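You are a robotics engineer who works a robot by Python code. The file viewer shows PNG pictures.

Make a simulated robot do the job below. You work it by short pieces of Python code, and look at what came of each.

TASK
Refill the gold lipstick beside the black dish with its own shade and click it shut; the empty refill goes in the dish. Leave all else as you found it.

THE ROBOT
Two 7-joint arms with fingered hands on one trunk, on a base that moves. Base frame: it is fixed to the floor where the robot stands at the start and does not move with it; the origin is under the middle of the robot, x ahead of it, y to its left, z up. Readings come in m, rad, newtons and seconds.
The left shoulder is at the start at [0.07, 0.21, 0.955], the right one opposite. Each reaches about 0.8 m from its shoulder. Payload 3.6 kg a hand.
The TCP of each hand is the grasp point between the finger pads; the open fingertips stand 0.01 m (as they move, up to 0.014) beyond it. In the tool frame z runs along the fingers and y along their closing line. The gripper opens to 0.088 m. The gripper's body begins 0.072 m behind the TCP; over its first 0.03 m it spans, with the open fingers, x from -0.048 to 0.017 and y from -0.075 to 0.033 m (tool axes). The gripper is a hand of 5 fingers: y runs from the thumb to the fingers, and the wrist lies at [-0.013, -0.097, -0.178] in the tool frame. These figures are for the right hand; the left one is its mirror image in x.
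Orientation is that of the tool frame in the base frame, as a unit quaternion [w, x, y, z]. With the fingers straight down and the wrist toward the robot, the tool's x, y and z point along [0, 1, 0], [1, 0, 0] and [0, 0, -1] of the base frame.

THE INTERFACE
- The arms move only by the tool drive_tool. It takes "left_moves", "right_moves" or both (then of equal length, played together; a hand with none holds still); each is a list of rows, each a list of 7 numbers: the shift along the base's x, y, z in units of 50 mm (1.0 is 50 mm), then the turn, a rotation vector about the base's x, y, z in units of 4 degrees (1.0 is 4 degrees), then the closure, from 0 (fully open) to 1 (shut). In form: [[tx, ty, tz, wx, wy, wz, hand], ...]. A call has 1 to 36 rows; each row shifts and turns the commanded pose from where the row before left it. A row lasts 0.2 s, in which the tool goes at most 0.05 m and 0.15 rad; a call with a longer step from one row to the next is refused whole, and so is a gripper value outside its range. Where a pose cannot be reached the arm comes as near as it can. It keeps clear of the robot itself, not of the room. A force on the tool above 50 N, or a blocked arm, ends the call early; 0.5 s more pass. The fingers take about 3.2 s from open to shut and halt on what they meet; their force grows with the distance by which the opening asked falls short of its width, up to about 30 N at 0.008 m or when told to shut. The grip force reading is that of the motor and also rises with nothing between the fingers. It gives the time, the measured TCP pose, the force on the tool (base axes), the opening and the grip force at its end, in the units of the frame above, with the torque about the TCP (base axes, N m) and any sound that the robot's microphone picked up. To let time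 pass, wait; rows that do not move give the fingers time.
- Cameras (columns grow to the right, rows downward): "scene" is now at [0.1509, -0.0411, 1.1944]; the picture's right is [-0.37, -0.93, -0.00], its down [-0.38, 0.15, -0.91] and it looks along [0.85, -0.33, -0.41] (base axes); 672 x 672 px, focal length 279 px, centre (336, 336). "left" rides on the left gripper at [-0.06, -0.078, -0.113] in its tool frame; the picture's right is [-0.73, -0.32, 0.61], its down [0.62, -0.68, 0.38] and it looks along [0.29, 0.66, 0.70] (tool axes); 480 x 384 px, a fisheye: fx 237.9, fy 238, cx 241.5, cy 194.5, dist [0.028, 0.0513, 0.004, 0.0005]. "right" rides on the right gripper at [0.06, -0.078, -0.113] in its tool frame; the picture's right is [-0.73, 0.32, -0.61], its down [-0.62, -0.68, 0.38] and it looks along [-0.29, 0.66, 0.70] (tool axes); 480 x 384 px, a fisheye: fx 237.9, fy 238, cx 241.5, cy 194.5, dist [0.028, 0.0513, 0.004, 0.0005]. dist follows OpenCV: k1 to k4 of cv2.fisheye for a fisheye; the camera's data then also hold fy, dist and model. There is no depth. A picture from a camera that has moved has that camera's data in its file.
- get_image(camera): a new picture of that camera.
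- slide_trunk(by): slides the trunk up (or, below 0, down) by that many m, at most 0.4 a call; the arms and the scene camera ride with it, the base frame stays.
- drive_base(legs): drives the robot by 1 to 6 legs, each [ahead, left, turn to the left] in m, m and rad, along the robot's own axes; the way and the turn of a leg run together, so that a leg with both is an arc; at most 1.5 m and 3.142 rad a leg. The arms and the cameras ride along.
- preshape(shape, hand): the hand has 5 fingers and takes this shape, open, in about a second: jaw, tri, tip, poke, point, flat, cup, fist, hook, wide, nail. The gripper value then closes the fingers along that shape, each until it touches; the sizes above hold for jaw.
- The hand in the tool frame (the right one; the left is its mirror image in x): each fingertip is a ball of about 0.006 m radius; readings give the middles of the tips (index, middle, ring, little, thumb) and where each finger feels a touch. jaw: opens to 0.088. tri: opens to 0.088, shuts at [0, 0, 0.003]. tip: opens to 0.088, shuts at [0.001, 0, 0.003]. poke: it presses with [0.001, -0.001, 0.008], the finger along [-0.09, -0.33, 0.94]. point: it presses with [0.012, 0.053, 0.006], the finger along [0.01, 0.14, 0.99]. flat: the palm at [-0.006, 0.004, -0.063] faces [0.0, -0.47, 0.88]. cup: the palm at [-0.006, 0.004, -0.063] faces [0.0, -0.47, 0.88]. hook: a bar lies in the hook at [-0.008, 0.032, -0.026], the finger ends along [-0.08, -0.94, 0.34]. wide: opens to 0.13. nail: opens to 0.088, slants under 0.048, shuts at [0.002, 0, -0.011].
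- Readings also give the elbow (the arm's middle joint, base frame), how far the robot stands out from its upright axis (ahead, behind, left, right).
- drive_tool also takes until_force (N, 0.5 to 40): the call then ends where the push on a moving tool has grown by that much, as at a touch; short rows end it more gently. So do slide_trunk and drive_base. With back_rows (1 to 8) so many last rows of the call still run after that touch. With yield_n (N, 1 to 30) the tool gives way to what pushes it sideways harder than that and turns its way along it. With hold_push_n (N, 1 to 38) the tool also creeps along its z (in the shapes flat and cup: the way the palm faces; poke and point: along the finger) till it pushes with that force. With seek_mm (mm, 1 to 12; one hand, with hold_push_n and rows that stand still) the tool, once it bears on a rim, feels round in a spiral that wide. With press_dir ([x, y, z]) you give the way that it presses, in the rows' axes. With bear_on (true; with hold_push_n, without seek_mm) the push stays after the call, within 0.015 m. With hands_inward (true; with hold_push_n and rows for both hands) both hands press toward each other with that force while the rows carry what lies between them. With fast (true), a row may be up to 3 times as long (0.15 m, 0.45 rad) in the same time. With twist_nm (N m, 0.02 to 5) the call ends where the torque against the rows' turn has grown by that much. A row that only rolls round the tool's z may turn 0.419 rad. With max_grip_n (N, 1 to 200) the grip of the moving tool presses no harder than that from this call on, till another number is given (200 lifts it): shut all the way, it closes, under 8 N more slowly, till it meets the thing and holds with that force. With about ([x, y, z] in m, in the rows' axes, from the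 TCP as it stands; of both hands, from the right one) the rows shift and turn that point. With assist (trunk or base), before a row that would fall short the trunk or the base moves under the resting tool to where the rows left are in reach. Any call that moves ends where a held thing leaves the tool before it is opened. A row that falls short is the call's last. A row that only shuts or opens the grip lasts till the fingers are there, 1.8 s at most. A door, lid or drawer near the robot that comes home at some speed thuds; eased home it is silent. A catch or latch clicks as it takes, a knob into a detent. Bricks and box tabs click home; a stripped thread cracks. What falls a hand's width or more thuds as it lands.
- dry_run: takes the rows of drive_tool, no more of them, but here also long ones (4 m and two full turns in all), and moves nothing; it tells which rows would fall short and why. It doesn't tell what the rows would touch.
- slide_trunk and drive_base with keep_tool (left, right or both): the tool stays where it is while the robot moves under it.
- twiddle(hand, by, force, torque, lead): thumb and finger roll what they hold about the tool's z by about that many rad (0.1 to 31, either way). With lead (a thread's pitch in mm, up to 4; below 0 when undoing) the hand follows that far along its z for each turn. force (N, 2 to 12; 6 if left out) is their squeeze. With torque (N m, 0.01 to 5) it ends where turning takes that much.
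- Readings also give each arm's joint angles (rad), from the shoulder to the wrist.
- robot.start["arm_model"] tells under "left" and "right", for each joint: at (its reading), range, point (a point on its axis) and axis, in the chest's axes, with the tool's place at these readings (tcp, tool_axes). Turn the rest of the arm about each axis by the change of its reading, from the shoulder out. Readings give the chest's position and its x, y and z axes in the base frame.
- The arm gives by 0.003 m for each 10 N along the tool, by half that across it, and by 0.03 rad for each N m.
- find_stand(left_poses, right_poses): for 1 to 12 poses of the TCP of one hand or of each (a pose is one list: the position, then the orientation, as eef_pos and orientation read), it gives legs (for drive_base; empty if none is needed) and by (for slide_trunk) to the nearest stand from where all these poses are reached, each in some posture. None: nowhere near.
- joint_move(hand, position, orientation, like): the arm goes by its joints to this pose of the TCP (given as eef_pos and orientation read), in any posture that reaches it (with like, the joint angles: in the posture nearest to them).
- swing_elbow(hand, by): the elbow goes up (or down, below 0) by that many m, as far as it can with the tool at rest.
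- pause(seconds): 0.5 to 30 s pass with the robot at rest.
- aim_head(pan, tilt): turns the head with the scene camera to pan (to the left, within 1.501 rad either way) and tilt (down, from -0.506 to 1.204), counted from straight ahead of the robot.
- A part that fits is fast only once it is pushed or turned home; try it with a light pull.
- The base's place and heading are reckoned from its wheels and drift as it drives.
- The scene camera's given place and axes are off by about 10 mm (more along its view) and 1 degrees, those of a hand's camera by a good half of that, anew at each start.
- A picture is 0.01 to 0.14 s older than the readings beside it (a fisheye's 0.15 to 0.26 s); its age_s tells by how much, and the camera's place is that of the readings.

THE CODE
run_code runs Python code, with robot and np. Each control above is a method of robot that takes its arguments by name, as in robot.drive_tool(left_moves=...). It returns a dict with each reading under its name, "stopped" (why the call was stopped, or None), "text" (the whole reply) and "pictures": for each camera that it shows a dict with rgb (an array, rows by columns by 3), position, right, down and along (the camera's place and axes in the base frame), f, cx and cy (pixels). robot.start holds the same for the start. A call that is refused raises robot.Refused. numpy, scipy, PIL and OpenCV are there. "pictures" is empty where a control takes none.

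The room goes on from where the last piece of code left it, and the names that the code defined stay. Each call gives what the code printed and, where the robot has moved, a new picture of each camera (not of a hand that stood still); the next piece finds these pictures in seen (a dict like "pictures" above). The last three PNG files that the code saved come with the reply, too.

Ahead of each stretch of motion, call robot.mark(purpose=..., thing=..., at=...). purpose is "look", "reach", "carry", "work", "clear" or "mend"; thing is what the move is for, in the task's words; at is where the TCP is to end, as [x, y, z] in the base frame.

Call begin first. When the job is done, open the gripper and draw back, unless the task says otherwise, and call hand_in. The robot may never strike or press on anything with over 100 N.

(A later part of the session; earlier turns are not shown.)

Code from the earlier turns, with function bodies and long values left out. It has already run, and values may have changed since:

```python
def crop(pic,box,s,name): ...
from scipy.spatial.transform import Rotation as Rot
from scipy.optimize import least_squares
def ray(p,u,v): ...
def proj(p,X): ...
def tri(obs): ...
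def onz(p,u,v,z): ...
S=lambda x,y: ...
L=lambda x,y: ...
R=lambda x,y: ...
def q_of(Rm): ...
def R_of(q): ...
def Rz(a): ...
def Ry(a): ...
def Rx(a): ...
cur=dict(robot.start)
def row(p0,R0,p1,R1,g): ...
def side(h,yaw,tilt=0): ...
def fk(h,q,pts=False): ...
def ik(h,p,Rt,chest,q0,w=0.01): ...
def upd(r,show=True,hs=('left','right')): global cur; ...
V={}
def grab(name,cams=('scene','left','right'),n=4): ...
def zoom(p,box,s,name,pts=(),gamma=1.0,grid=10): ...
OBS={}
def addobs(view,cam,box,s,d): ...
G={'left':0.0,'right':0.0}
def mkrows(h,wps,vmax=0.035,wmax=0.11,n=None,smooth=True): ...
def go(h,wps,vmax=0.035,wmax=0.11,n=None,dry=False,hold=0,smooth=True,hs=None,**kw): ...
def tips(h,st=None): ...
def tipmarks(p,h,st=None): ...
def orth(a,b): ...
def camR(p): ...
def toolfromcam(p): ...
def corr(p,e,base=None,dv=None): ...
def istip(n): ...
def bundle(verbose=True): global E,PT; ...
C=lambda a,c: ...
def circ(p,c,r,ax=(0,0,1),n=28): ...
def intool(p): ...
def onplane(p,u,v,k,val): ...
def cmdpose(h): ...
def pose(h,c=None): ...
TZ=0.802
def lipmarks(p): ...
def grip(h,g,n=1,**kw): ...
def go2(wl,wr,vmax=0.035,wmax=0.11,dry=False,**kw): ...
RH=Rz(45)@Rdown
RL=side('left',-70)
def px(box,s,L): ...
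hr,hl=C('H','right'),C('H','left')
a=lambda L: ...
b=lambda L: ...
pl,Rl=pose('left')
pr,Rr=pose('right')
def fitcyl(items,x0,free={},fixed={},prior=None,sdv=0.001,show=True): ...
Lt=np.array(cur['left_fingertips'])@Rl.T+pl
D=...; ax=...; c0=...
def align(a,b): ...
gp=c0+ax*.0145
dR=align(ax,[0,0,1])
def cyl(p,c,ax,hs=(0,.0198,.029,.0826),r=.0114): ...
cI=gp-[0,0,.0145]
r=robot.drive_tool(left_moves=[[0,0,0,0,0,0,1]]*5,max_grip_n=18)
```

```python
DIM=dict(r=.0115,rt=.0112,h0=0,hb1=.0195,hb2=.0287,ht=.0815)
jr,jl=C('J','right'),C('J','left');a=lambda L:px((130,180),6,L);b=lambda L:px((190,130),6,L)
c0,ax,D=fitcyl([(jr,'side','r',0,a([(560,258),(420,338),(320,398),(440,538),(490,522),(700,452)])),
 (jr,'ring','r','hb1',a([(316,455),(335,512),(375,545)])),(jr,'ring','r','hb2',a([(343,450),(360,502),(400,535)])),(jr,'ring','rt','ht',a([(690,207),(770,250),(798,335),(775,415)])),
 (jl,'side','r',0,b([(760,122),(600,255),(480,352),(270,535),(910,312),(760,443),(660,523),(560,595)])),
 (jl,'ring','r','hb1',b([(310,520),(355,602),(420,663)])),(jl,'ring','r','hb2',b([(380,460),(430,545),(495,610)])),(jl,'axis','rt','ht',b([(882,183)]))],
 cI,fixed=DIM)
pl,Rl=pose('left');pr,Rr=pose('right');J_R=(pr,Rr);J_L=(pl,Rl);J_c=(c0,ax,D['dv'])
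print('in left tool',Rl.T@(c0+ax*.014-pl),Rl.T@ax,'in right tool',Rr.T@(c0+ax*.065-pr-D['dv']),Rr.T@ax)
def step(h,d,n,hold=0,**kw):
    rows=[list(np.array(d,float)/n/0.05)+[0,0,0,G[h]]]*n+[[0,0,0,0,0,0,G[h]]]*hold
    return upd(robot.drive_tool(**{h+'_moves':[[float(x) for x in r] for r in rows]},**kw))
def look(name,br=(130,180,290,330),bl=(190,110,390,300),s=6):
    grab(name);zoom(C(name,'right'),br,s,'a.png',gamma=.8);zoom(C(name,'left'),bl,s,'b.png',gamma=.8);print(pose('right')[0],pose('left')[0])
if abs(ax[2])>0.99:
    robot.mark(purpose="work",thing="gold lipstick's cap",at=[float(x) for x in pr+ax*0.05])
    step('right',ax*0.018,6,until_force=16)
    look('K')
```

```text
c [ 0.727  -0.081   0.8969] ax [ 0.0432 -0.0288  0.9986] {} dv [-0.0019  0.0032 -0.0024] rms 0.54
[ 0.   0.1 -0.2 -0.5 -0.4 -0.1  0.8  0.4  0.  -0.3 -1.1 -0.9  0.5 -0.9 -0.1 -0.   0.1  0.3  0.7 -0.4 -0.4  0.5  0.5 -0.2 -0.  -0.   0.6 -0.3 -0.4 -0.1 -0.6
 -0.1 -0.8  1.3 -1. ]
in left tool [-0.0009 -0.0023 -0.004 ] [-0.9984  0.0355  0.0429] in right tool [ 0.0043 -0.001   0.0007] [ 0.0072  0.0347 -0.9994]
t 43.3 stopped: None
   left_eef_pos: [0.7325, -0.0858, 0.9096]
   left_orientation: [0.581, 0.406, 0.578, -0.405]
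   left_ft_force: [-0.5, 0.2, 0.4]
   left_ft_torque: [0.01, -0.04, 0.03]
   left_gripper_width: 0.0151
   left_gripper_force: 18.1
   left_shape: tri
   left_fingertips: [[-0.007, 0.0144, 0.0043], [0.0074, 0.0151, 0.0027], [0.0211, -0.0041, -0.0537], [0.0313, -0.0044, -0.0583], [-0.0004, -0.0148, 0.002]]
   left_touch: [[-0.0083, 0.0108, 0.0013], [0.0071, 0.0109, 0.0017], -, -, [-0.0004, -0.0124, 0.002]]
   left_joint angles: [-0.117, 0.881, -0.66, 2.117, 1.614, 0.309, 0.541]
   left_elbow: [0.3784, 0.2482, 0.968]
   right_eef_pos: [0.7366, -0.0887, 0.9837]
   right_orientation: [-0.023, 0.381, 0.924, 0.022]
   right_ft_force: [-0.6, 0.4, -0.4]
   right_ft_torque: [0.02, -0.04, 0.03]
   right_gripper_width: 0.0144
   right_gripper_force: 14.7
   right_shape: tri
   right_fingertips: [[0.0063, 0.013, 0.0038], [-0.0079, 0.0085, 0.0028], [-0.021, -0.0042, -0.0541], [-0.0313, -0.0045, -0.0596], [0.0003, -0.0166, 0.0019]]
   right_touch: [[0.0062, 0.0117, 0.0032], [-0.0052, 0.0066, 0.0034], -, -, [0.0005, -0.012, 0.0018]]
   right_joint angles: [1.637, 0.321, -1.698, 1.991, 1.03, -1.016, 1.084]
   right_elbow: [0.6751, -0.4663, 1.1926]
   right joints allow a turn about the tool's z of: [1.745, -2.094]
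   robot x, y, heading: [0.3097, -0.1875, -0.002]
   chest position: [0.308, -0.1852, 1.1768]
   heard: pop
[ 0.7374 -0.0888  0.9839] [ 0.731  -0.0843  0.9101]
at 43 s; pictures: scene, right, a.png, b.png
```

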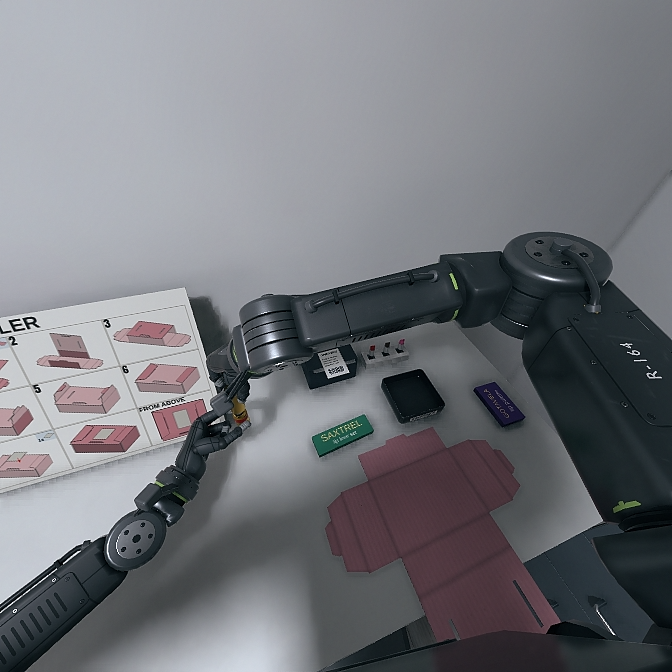

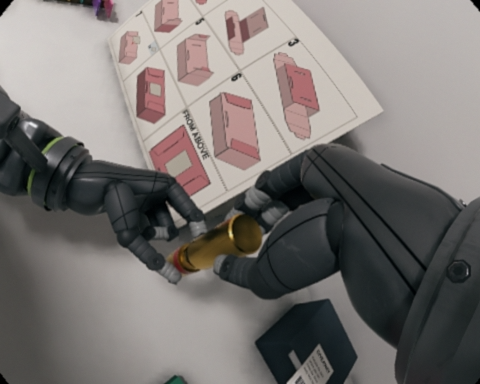

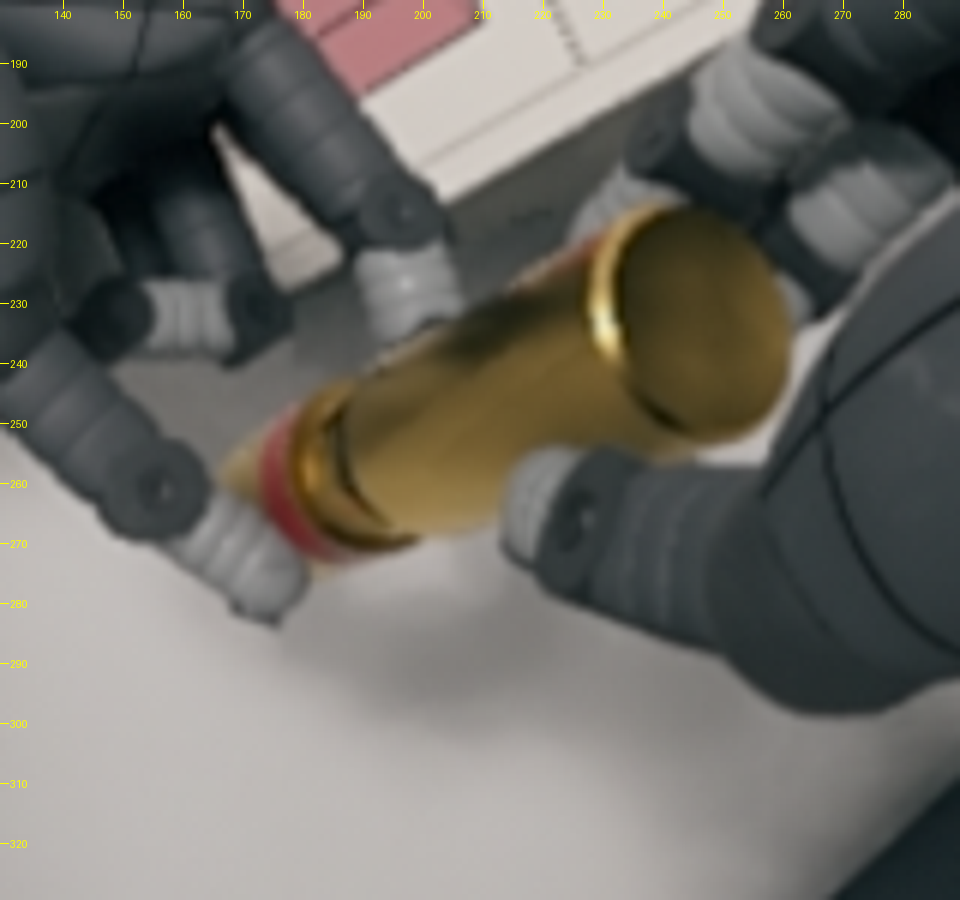

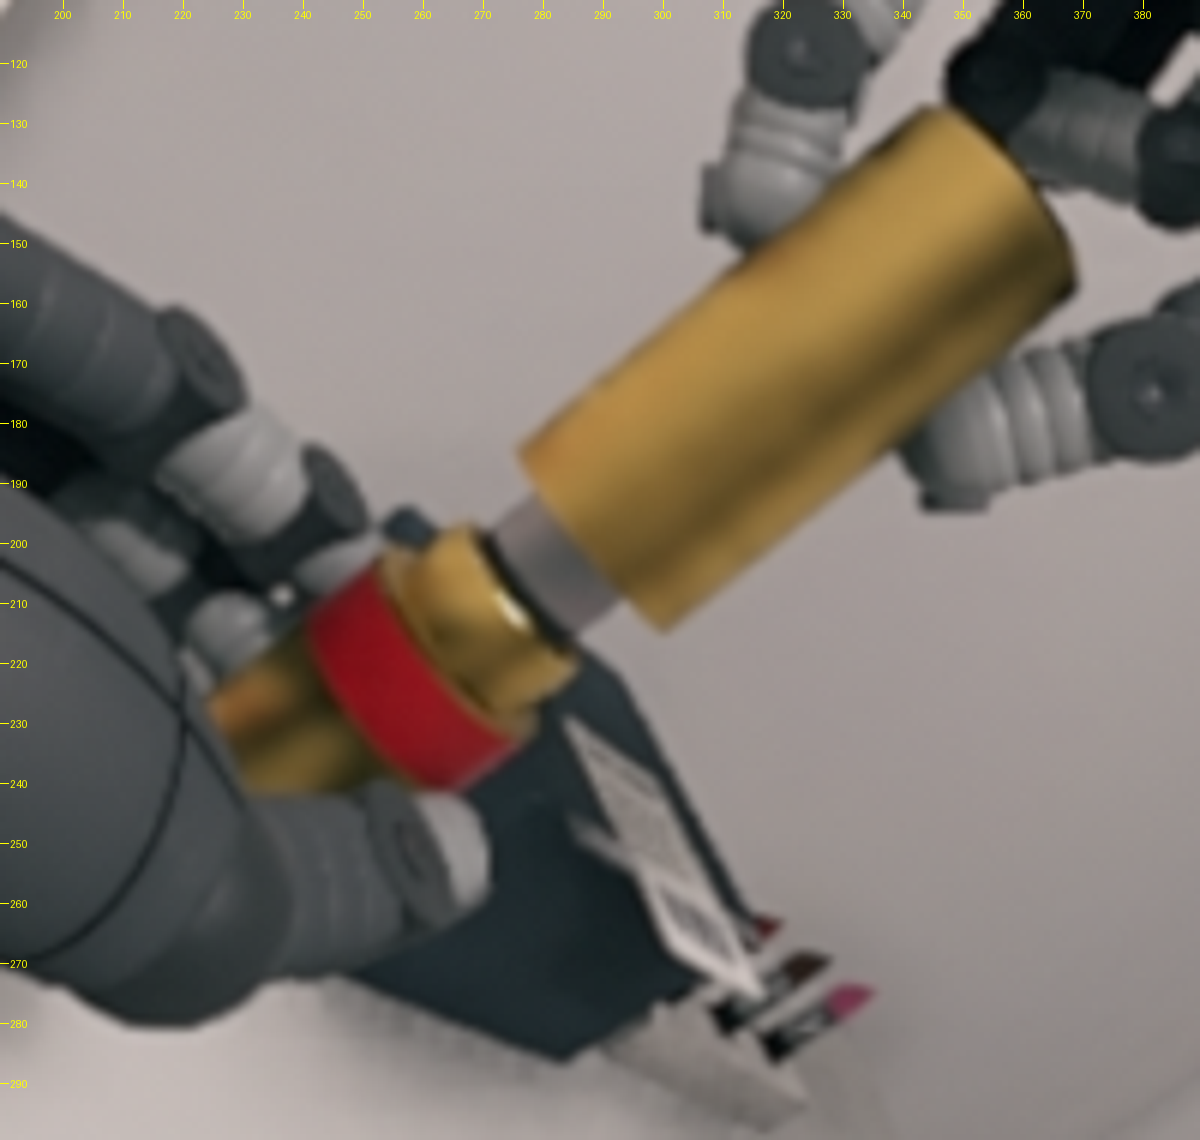

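```python
def Cm(a,c):
    """camera pose averaged with the TCP reading"""
    q=C(a,c)
    if c!='scene':
        p=V[a][c];pc,Rc=toolfromcam(p);prd=np.array(p['state'][c+'_eef_pos'])+BI[c]
        q['position']=q['position']+0.5*(prd-pc)
    return q
BI={}
for h,ks in (('right','SABCDEFGHIJK'),('left','SACDHIJ')):
    dd=np.array([toolfromcam(V[k][h])[0]-V[k][h]['state'][h+'_eef_pos'] for k in ks]);BI[h]=dd.mean(0);print(h,dd.mean(0),dd.std(0))
def posem(h,a):
    p=V[a][h];pc,Rc=toolfromcam(p);return .5*(pc+np.array(p['state'][h+'_eef_pos'])+BI[h]),Rc
kr,kl=Cm('K','right'),Cm('K','left');a=lambda L:px((130,180),6,L);b=lambda L:px((190,110),6,L)
pl,Rl=posem('left','K');pr,Rr=posem('right','K')
cc,cax,D=fitcyl([(kr,'side','r',0,a([(560,252),(480,298),(390,357),(470,527),(700,456)])),(kr,'ring','r','h0',a([(344,440),(360,495),(400,531),(440,534)])),(kr,'ring','rt','L',a([(680,207),(760,245),(792,335),(768,415)])),
 (kl,'side','r',0,b([(880,141),(720,277),(620,362),(540,432),(1040,322),(880,458),(780,540),(690,613)])),(kl,'ring','r','h0',b([(545,503),(585,555),(630,602)])),(kl,'ring','rt','L',b([(975,122),(1025,172),(1062,228)]))],
 [0.733,-0.086,0.947],fixed=DIM,free=dict(L=.0505),sdv=.0004)
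print('cap in right tool',Rr.T@(cc-pr-D['dv']),Rr.T@cax)
c0,ax,D=fitcyl([(kr,'side','r',0,a([(240,443),(290,408),(370,556)])),(kr,'ring','r','hb1',a([(259,470),(275,527),(312,561)])),(kr,'ring','r','hb2',a([(285,466),(300,518),(338,552)])),
 (kl,'side','r',0,b([(270,651),(235,682),(350,584),(490,768),(522,742)])),(kl,'ring','r','hb1',b([(308,640),(355,722),(420,783)])),(kl,'ring','r','hb2',b([(380,580),(430,665),(495,730)])),
 (kl,'side','rs',0,b([(515,510),(600,617)])),(kl,'side','rn',0,b([(440,533),(555,686)])),(kl,'axis','rn','hn',b([(530,592)]))],
 cI,fixed=DIM,free=dict(rs=.007,rn=.0095,hn=.04),sdv=.0004)
print('case in left tool',Rl.T@(c0+ax*.014-pl),Rl.T@ax)
```

```text
right [ 0.0006 -0.0004  0.0017] [0.0006 0.0008 0.0009]
left [-0.0007 -0.      0.0004] [0.0004 0.001  0.0004]
c [ 0.7326 -0.0848  0.9398] ax [ 0.0072 -0.0245  0.9997] {'L': 0.0598} dv [-0.0021 -0.      0.0002] rms 0.91
[ 0.3  0.7  0.2 -0.1  1.3  1.7  1.4  0.6  0.5  1.4  0.2  0.7 -0.6  0.8  0.3 -0.1 -0.7 -0.6  0.1  0.5  0.9  0.7  1.1 -0.7  0.3 -2.1 -0.4 -2.1 -0.   0.2]
cap in right tool [0.0023 0.0001 0.0453] [ 0.0342  0.0119 -0.9993]
c [ 0.731  -0.0839  0.8954] ax [ 0.0404 -0.0278  0.9988] {'rs': 0.0068, 'rn': 0.0096, 'hn': 0.0386} dv [-0.0016 -0.0005 -0.0003] rms 0.46
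[-0.1  0.8 -0.5  0.3  0.5 -0.1  0.3 -0.  -0.4  0.1 -0.2  0.3  0.8  0.6 -0.4 -0.1  0.2  0.1 -0.   0.   0.  -0.   0.3 -0.3 -0.4 -0.6 -1.6 -0.5 -0.3]
case in left tool [ 0.0006  0.0004 -0.0007] [-0.9986  0.0338  0.0412]
at 43 s; pictures: none, as the robot has not moved
```

```python
cc,cax,D=fitcyl([(kr,'side','r',0,a([(560,252),(480,298),(390,357),(470,527),(700,456)])),(kr,'ring','r','h0',a([(344,440),(360,495),(400,531),(440,534)])),(kr,'ring','rt','L',a([(680,207),(760,245),(792,335),(768,415)])),
 (kl,'side','r',0,b([(880,141),(720,277),(620,362),(540,432),(1040,322),(880,458),(780,540),(690,613)])),(kl,'axis','r','h0',b([(591,546)])),(kl,'axis','rt','L',b([(1009,194)]))],
 [0.733,-0.086,0.947],fixed=DIM,free=dict(L=.0505),sdv=.0006)
capT=Rr.T@(cc-pr-D['dv']);capA=Rr.T@cax;print('cap in right tool',capT,capA)
sA=C('A','scene')
for n,uv in dict(m1=(341,491),m2=(326,510),m3=(324,528),m4=(357,455),m5=(369,483),g1=(311,437),g4=(320,457),g3=(372,432)).items():print(n,onz(sA,*uv,TZ))
```

```text
c [ 0.7322 -0.0852  0.9418] ax [ 0.048  -0.0304  0.9984] {'L': 0.0543} dv [-0.0012 -0.0003 -0.0024] rms 0.54
[ 0.8  0.8 -0.3 -0.1  0.9  0.6 -0.  -0.4  0.2  0.3 -0.8  0.1 -0.   0.5  0.5  0.5  0.1  0.2  0.2  0.1  0.1 -0.2 -0.5 -0.1 -0.5 -0.8 -0.2 -1.6]
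cap in right tool [ 0.0034 -0.0009  0.0407] [ 0.0011  0.0364 -0.9993]
m1 [ 0.6132 -0.2486  0.802 ]
m2 [ 0.5873 -0.2171  0.802 ]
m3 [ 0.5614 -0.2101  0.802 ]
m4 [ 0.6731 -0.292   0.802 ]
m5 [ 0.6184 -0.3032  0.802 ]
g1 [ 0.725  -0.2042  0.802 ]
g4 [ 0.6808 -0.2179  0.802 ]
g3 [ 0.7159 -0.3342  0.802 ]
at 43 s; pictures: none, as the robot has not moved
```

```python
CS=np.array([0.635,-0.165,TZ]);Rc=align(RH@capA,[0,0,1])@RH;tc=CS-Rc@capT
pr,Rr=pose('right')
W=[(pr+ax*0.02,None,None),(pr+ax*0.042,None,None),([0.665,-0.15,1.0],Rc,None),([tc[0],tc[1],0.93],Rc,None),(tc+[0,0,0.008],Rc,None)]
t=robot.dry_run(right_moves=mkrows('right',W,0.014))['text'];print(t)
if t.startswith('every'):
    robot.mark(purpose="carry",thing="gold lipstick's cap",at=[float(x) for x in tc])
    go('right',W,vmax=0.014)
    step('right',[0,0,-0.012],8,until_force=1.5)
    look('L',bl=(190,130,350,290))
    zoom(C('L','scene'),(170,380,340,540),6,'c.png')
```

```text
every row is in reach
right fingertips at the last pose, as now bent (base frame): [[0.641, -0.153, 0.847], [0.648, -0.167, 0.848], [0.647, -0.187, 0.904], [0.653, -0.195, 0.908], [0.624, -0.178, 0.847]]
t 48.6 stopped: None
   right_eef_pos: [0.6363, -0.1668, 0.8495]
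   right_orientation: [0.006, 0.382, 0.924, 0.017]
   right_ft_force: [-0.1, 0.1, -0.3]
   right_ft_torque: [0.01, 0.0, 0.02]
   right_gripper_width: 0.0135
   right_gripper_force: 15.2
   right_shape: tri
   right_fingertips: [[0.0069, 0.0129, 0.0027], [-0.0074, 0.0089, 0.0019], [-0.021, -0.0042, -0.0541], [-0.0313, -0.0045, -0.0596], [0.0002, -0.0161, 0.0035]]
   right_touch: [[0.0059, 0.0098, 0.0034], [-0.0039, 0.0068, 0.005], -, -, [0.0014, -0.0122, 0.0024]]
   right_joint angles: [1.346, 0.503, -1.984, 2.342, 0.368, -1.138, 1.379]
   right_elbow: [0.6467, -0.5218, 1.1014]
   right joints allow a turn about the tool's z of: [0.349, -1.047]
   robot x, y, heading: [0.3097, -0.1875, -0.002]
   chest position: [0.3086, -0.1858, 1.1755]
t 51.1 stopped: stopped in row 8 (right hand): the force on the tool changed by as much as was asked; the commanded pose now lies on the row's line, as far along as the tool got
   left_eef_pos: [0.7325, -0.086, 0.9097]
   left_orientation: [0.581, 0.406, 0.578, -0.405]
   left_ft_force: [-0.5, 0.1, 0.2]
   left_ft_torque: [-0.01, 0.01, 0.02]
   left_gripper_width: 0.0163
   left_gripper_force: 17.9
   left_shape: tri
   left_fingertips: [[-0.0069, 0.0131, 0.0032], [0.0075, 0.0142, 0.0033], [0.0215, -0.004, -0.0548], [0.0313, -0.0044, -0.0583], [0.0005, -0.0152, 0.0019]]
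   left_touch: [[-0.0078, 0.01, 0.0018], [0.0086, 0.0115, 0.0023], -, -, [0.0016, -0.0117, 0.0029]]
   left_joint angles: [-0.117, 0.881, -0.658, 2.119, 1.623, 0.307, 0.534]
   left_elbow: [0.3784, 0.2482, 0.968]
   right_eef_pos: [0.636, -0.1666, 0.838]
   right_orientation: [0.006, 0.382, 0.924, 0.017]
   right_ft_force: [0.8, 0.6, -0.3]
   right_ft_torque: [0.0, 0.01, 0.0]
   right_gripper_width: 0.0135
   right_gripper_force: 15.2
   right_shape: tri
   right_fingertips: [[0.0069, 0.0129, 0.0027], [-0.0074, 0.0089, 0.0019], [-0.021, -0.0042, -0.0541], [-0.0313, -0.0045, -0.0596], [0.0016, -0.0162, 0.0028]]
   right_touch: [[0.0057, 0.0097, 0.0025], [-0.0041, 0.0062, 0.0051], -, -, [0.0009, -0.0122, 0.0031]]
   right_joint angles: [1.314, 0.501, -1.997, 2.32, 0.332, -1.127, 1.377]
   right_elbow: [0.6464, -0.5231, 1.0938]
   right joints allow a turn about the tool's z of: [0.349, -1.047]
   robot x, y, heading: [0.3097, -0.1875, -0.002]
   chest position: [0.3086, -0.1858, 1.1755]
   stopped in row 8 (right hand): the force on the tool changed by as much as was asked; the commanded pose now lies on the row's line, as far along as the tool got
[ 0.6349 -0.1679  0.8402] [ 0.7311 -0.0847  0.9101]
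at 51 s; pictures: scene, right, a.png, b.png, c.png
```

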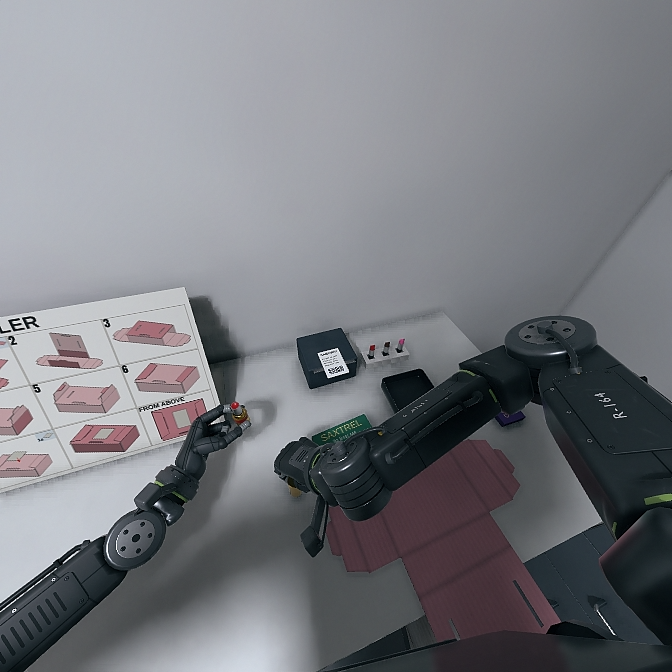

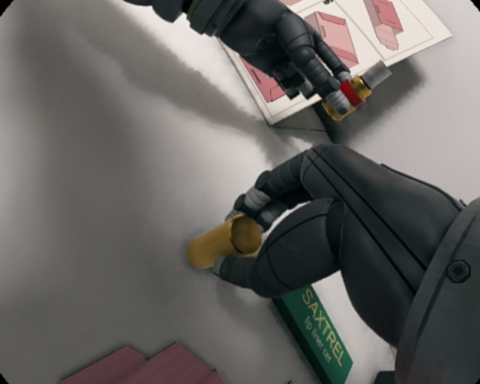

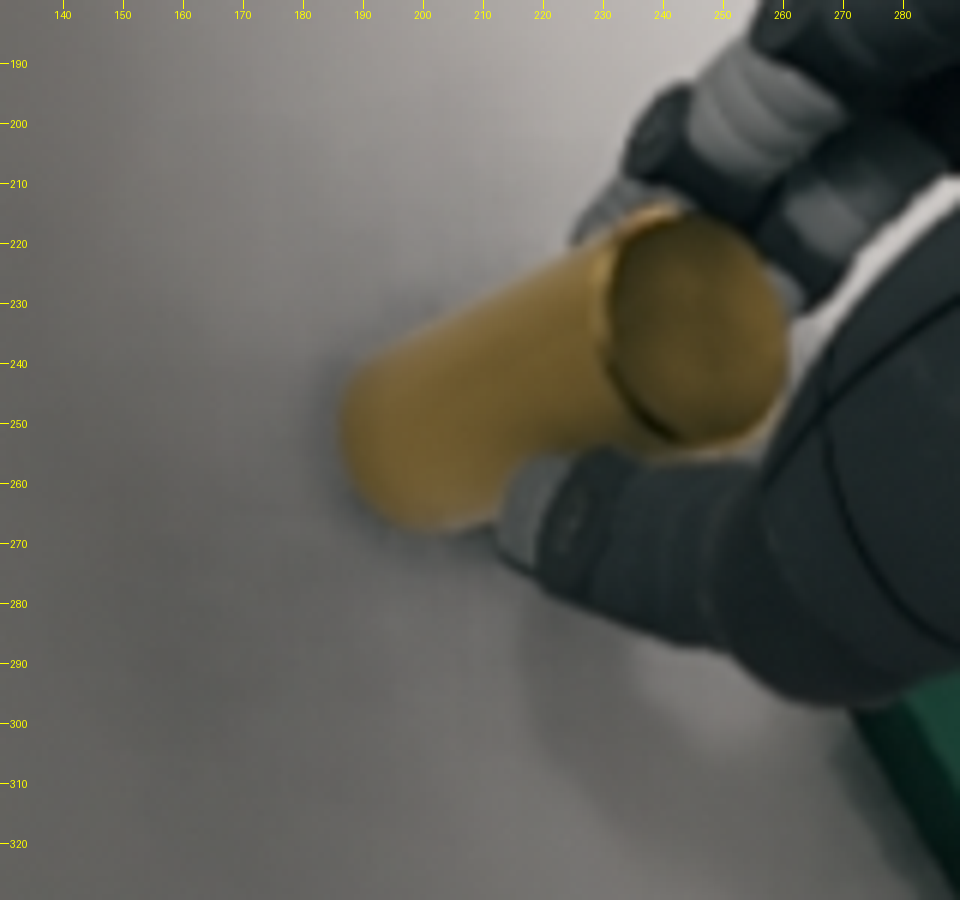

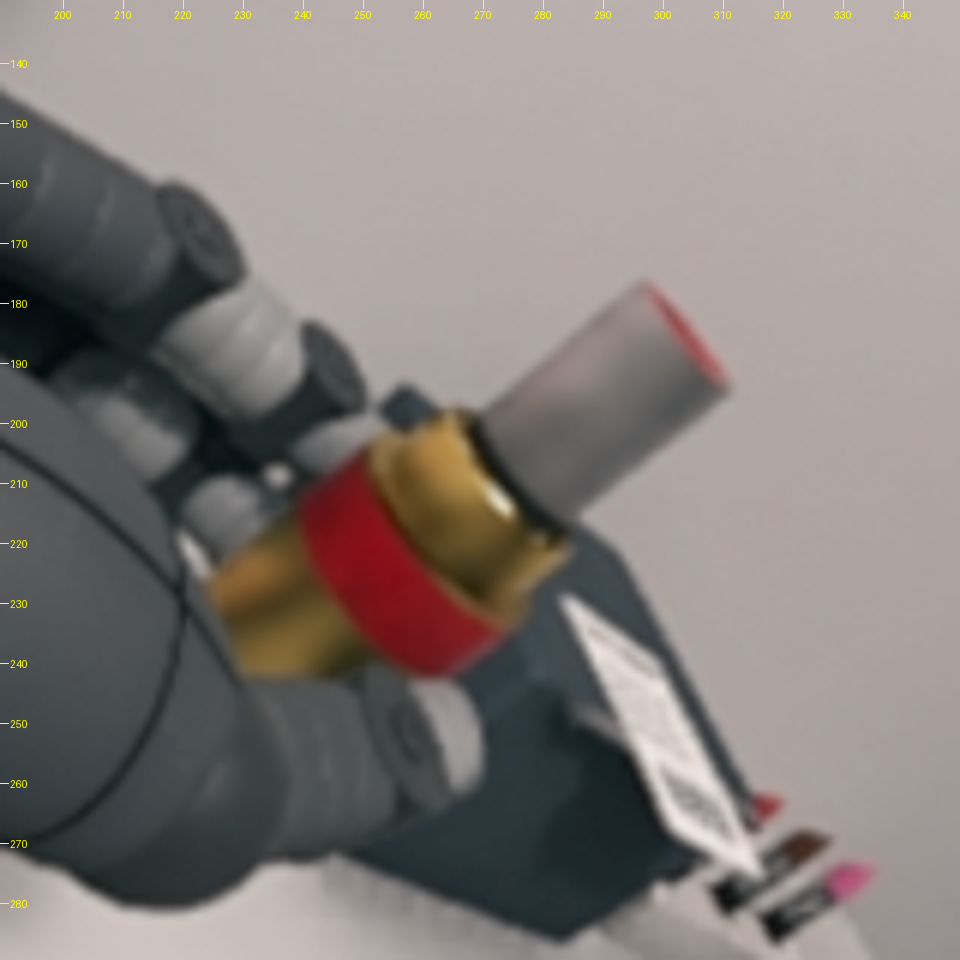

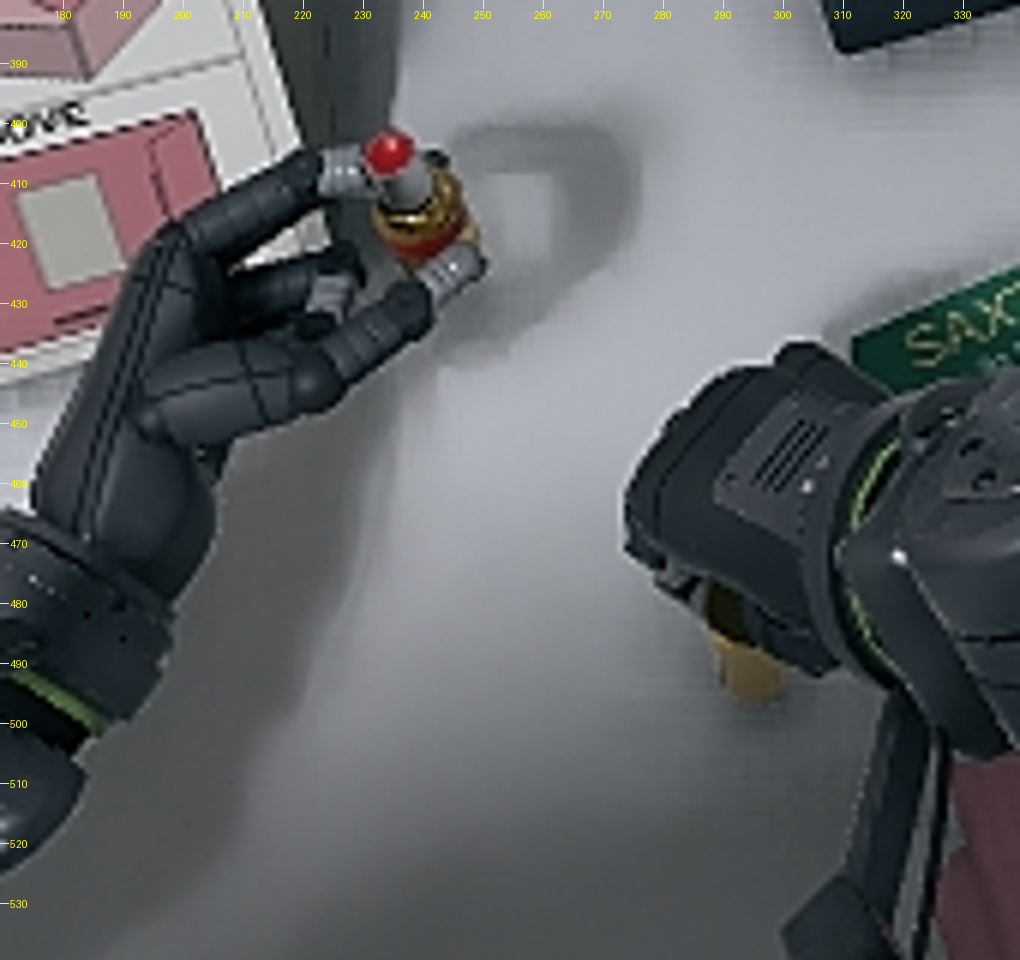

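```python
zoom(C('L','right'),(300,40,410,135),10,'a.png',gamma=.8)
zoom(C('L','right'),(50,320,240,384),6,'b.png',gamma=.7)
zoom(C('A','scene'),(310,470,390,590),8,'c.png',gamma=.7)
```

```text
at 51 s; pictures: a.png, b.png, c.png
```

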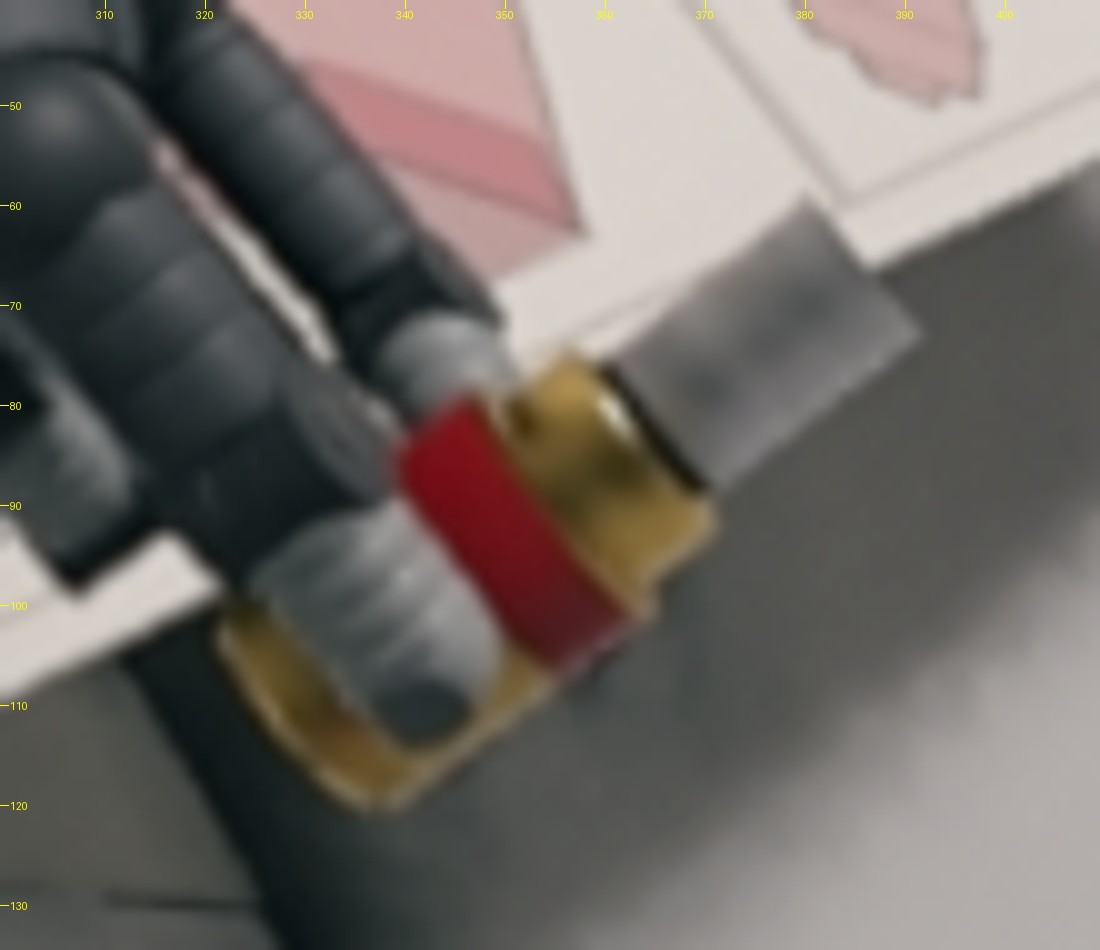

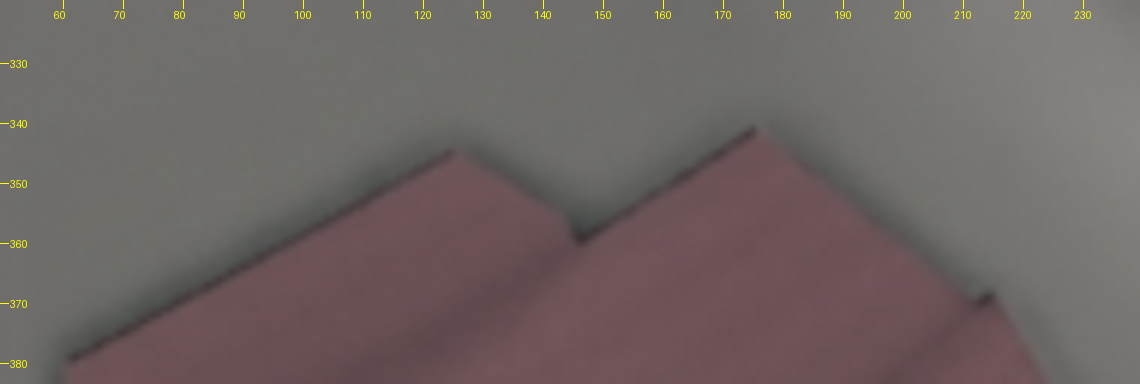

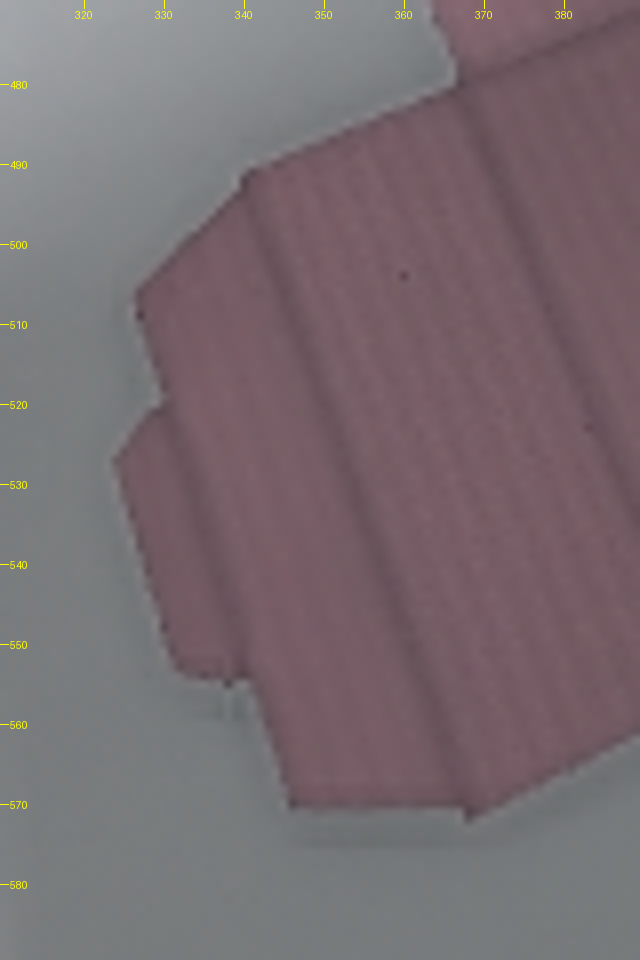

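```python
addobs('L','right',(50,320),6,dict(ma=(64,358),mb=(460,147),mc=(759,125),md=(995,287)))
addobs('A','scene',(310,470),8,dict(ma=(172,673),mb=(112,459),mc=(131,292),md=(240,174)))
addobs('L','right',(300,40),10,dict(slv=(865,266),nk=(663,427)))
addobs('L','left',(190,130),6,dict(slv=(689,333),nk=(529,463)))
addobs('L','scene',(170,380),6,dict(slv=(389,152)))
bundle(False);print([PT[k] for k in('ma','mb','mc','md','slv','nk','bot','top')])
lr,ll=Cm('L','right'),Cm('L','left');a=lambda L:px((300,40),10,L);b=lambda L:px((190,130),6,L)
c0,ax,D=fitcyl([(lr,'axis',0,'hs',a([(865,266)])),(lr,'axis',0,'hn',a([(645,435)])),(lr,'side','rs',0,a([(780,219),(700,285),(640,338),(890,362),(820,415),(740,477)])),(lr,'side','r',0,a([(430,782),(520,712),(600,648),(435,420),(400,452)])),(lr,'axis',0,'h0',a([(305,714)])),
 (ll,'axis',0,'hs',b([(689,333)])),(ll,'axis',0,'hn',b([(518,476)])),(ll,'side','rs',0,b([(620,296),(560,346),(500,396),(710,408),(650,456),(595,502)])),(ll,'side','r',0,b([(265,535),(230,565),(340,472),(490,645)])),(ll,'side','rn',0,b([(435,415),(550,572)])),
 (ll,'ring','r','hb1',b([(300,525),(345,603),(410,668)])),(ll,'ring','r','hb2',b([(370,465),(420,548),(490,617)]))],
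 cI,fixed=DIM,free=dict(rs=.007,rn=.0095,hn=.04,hs=.06,hb1=.019,hb2=.028,r=.0114),sdv=.0006)
pl,Rl=posem('left','L');print('case in left tool',Rl.T@(c0+ax*.014-pl),Rl.T@ax,'sleeve top',c0+ax*D['hs'])
```

```text
scene [-0.0004 -0.0006  0.0142  0.0127  0.0208 -0.0044] sd [0.0023 0.0019 0.0011 0.0027 0.0033 0.0023]
left [-0.0051  0.0029 -0.0005 -0.007   0.0061  0.0032] sd [0.0005 0.0005 0.0009 0.0016 0.002  0.0023]
right [ 0.0037 -0.0025  0.0049 -0.0057 -0.006  -0.0004] sd [0.0004 0.0004 0.0006 0.0013 0.0019 0.0014]
base [-0.0063  0.0058 -0.0046] cost 86.21565874924268 402
  res A scene L0 [0.5918 1.1815]
  res A scene L1 [-0.4939 -0.8723]
  res A right R1 [-0.3088 -1.6395]
  res A right R4 [ 1.0859 -0.8902]
  res A left L0 [-0.011   1.3767]
  res A left L4 [-1.0859 -0.7036]
  res B right R1 [ 1.2561 -0.1363]
  res B right R4 [1.0324 0.8408]
  res B right rk2 [ 0.5732 -0.8535]
  res S left lab4 [-1.0137 -0.1862]
  res C right R0 [-0.2085 -1.2852]
  res C right R1 [ 1.1888 -0.3831]
  res C right R4 [0.4422 1.7086]
  res D right R0 [-0.3476 -1.2568]
  res D right R1 [1.5253 0.8177]
  res D right R4 [0.4531 1.738 ]
  res H right L0 [-2.2397  0.5617]
  res H right L1 [-1.7456  1.3856]
  res H right L4 [-0.7822  1.3981]
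  res H left L4 [-1.8426  0.7631]
  res H left R4 [ 0.1881 -1.4547]
[array([ 0.527 , -0.2158,  0.8016]), array([ 0.565 , -0.2086,  0.8007]), array([ 0.5955, -0.2169,  0.7995]), array([ 0.6152, -0.2447,  0.8008]), array([ 0.7288, -0.0822,  0.9562]), array([ 0.7298, -0.0828,  0.9358]), array([ 0.9959, -0.4132,  0.8019]), array([ 0.9962, -0.4132,  0.8826])]
c [ 0.7307 -0.0843  0.896 ] ax [-0.029   0.0318  0.9991] {'rs': 0.0069, 'rn': 0.0096, 'hn': 0.0379, 'hs': 0.0597, 'hb1': 0.0198, 'hb2': 0.0291, 'r': 0.0116} dv [ 0.0001  0.     -0.0009] rms 0.24
[-0.1  0.2  0.2  0.3  0.1  0.  -0.3  0.2  0.2  0.2  0.1 -0.1 -0.4  0.4  0.2 -0.3 -0.4 -0.  -0.3 -0.2 -0.2 -0.2  0.   0.1 -0.1 -0.2 -0.  -0.  -0.1 -0.2 -0.1
  0.1 -0.1 -0.5  0.5 -0.  -0.3  0.4 -0.2  0.   0.  -0.6]
case in left tool [ 0.     -0.0006 -0.0019] [-0.9992 -0.0107 -0.0387] sleeve top [ 0.7289 -0.0824  0.9557]
at 51 s; pictures: none, as the robot has not moved
```

```python
DIM.update(rs=.0069,rn=.0096,hn=.0379,hs=.0597,hb1=.0198,hb2=.0291)
CAPPOSE=pose('right')
robot.mark(purpose="clear",thing="gold lipstick's cap",at=[0.635,-0.168,0.88])
r=robot.drive_tool(right_moves=[[0,0,0,0,0,0,0.58]]);G['right']=0.58;upd(r,hs=('right',))
grab('M',n=2);zoom(C('M','right'),(130,180,290,330),6,'c.png',gamma=.8)
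pr,Rr=pose('right');Rs=align([0,0,1],ax)@RH
robot.mark(purpose="reach",thing="empty refill",at=[float(x) for x in c0+ax*.053])
go('right',[(pr+[0,0,.03],None,0.58),(pr+[0,0,.065],None,0.58),([0.665,-0.14,0.975],None,0.62),(c0+ax*.095+[-0.012,-0.012,0],Rs,0.68),(c0+ax*.078,Rs,0.68)],vmax=0.02)
look('N',bl=(220,100,400,280))
```

```text
t 52.7 stopped: None
   right_eef_pos: [0.636, -0.1666, 0.8381]
   right_orientation: [0.006, 0.382, 0.924, 0.017]
   right_ft_force: [0.3, -0.8, 0.4]
   right_mean force: [0.01, 0.28, 0.08]
   right_ft_torque: [0.02, 0.01, -0.03]
   right_gripper_width: 0.0354
   right_gripper_force: 0.3
   right_shape: tri
   right_fingertips: [[0.0069, 0.0244, 0.0046], [-0.007, 0.0236, 0.0029], [-0.021, -0.0052, -0.0471], [-0.0301, -0.0068, -0.0533], [0.0005, -0.0254, 0.003]]
   right_joint angles: [1.314, 0.501, -1.997, 2.32, 0.332, -1.127, 1.377]
   right_elbow: [0.6464, -0.5231, 1.0938]
   right joints allow a turn about the tool's z of: [0.349, -1.047]
   robot x, y, heading: [0.3097, -0.1875, -0.002]
   chest position: [0.3086, -0.1858, 1.1755]
t 56.1 stopped: None
   right_eef_pos: [0.7291, -0.0825, 0.9719]
   right_orientation: [0.02, 0.381, 0.924, -0.008]
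   right_ft_force: [0.6, 0.9, 0.1]
   right_ft_torque: [-0.02, 0.0, -0.04]
   right_gripper_width: 0.0277
   right_gripper_force: 0.1
   right_shape: tri
   right_fingertips: [[0.0076, 0.0208, 0.0034], [-0.0083, 0.0201, 0.0028], [-0.021, -0.0052, -0.0471], [-0.0308, -0.0075, -0.0523], [0.0004, -0.0206, 0.0029]]
   right_joint angles: [1.644, 0.244, -1.716, 1.986, 0.983, -1.117, 1.115]
   right_elbow: [0.6799, -0.4452, 1.1911]
   right joints allow a turn about the tool's z of: [1.396, -2.094]
   robot x, y, heading: [0.3097, -0.1875, -0.002]
   chest position: [0.3104, -0.1852, 1.1746]
[ 0.7304 -0.0811  0.9732] [ 0.731  -0.0843  0.9101]
at 56 s; pictures: scene, right, c.png, a.png, b.png
```

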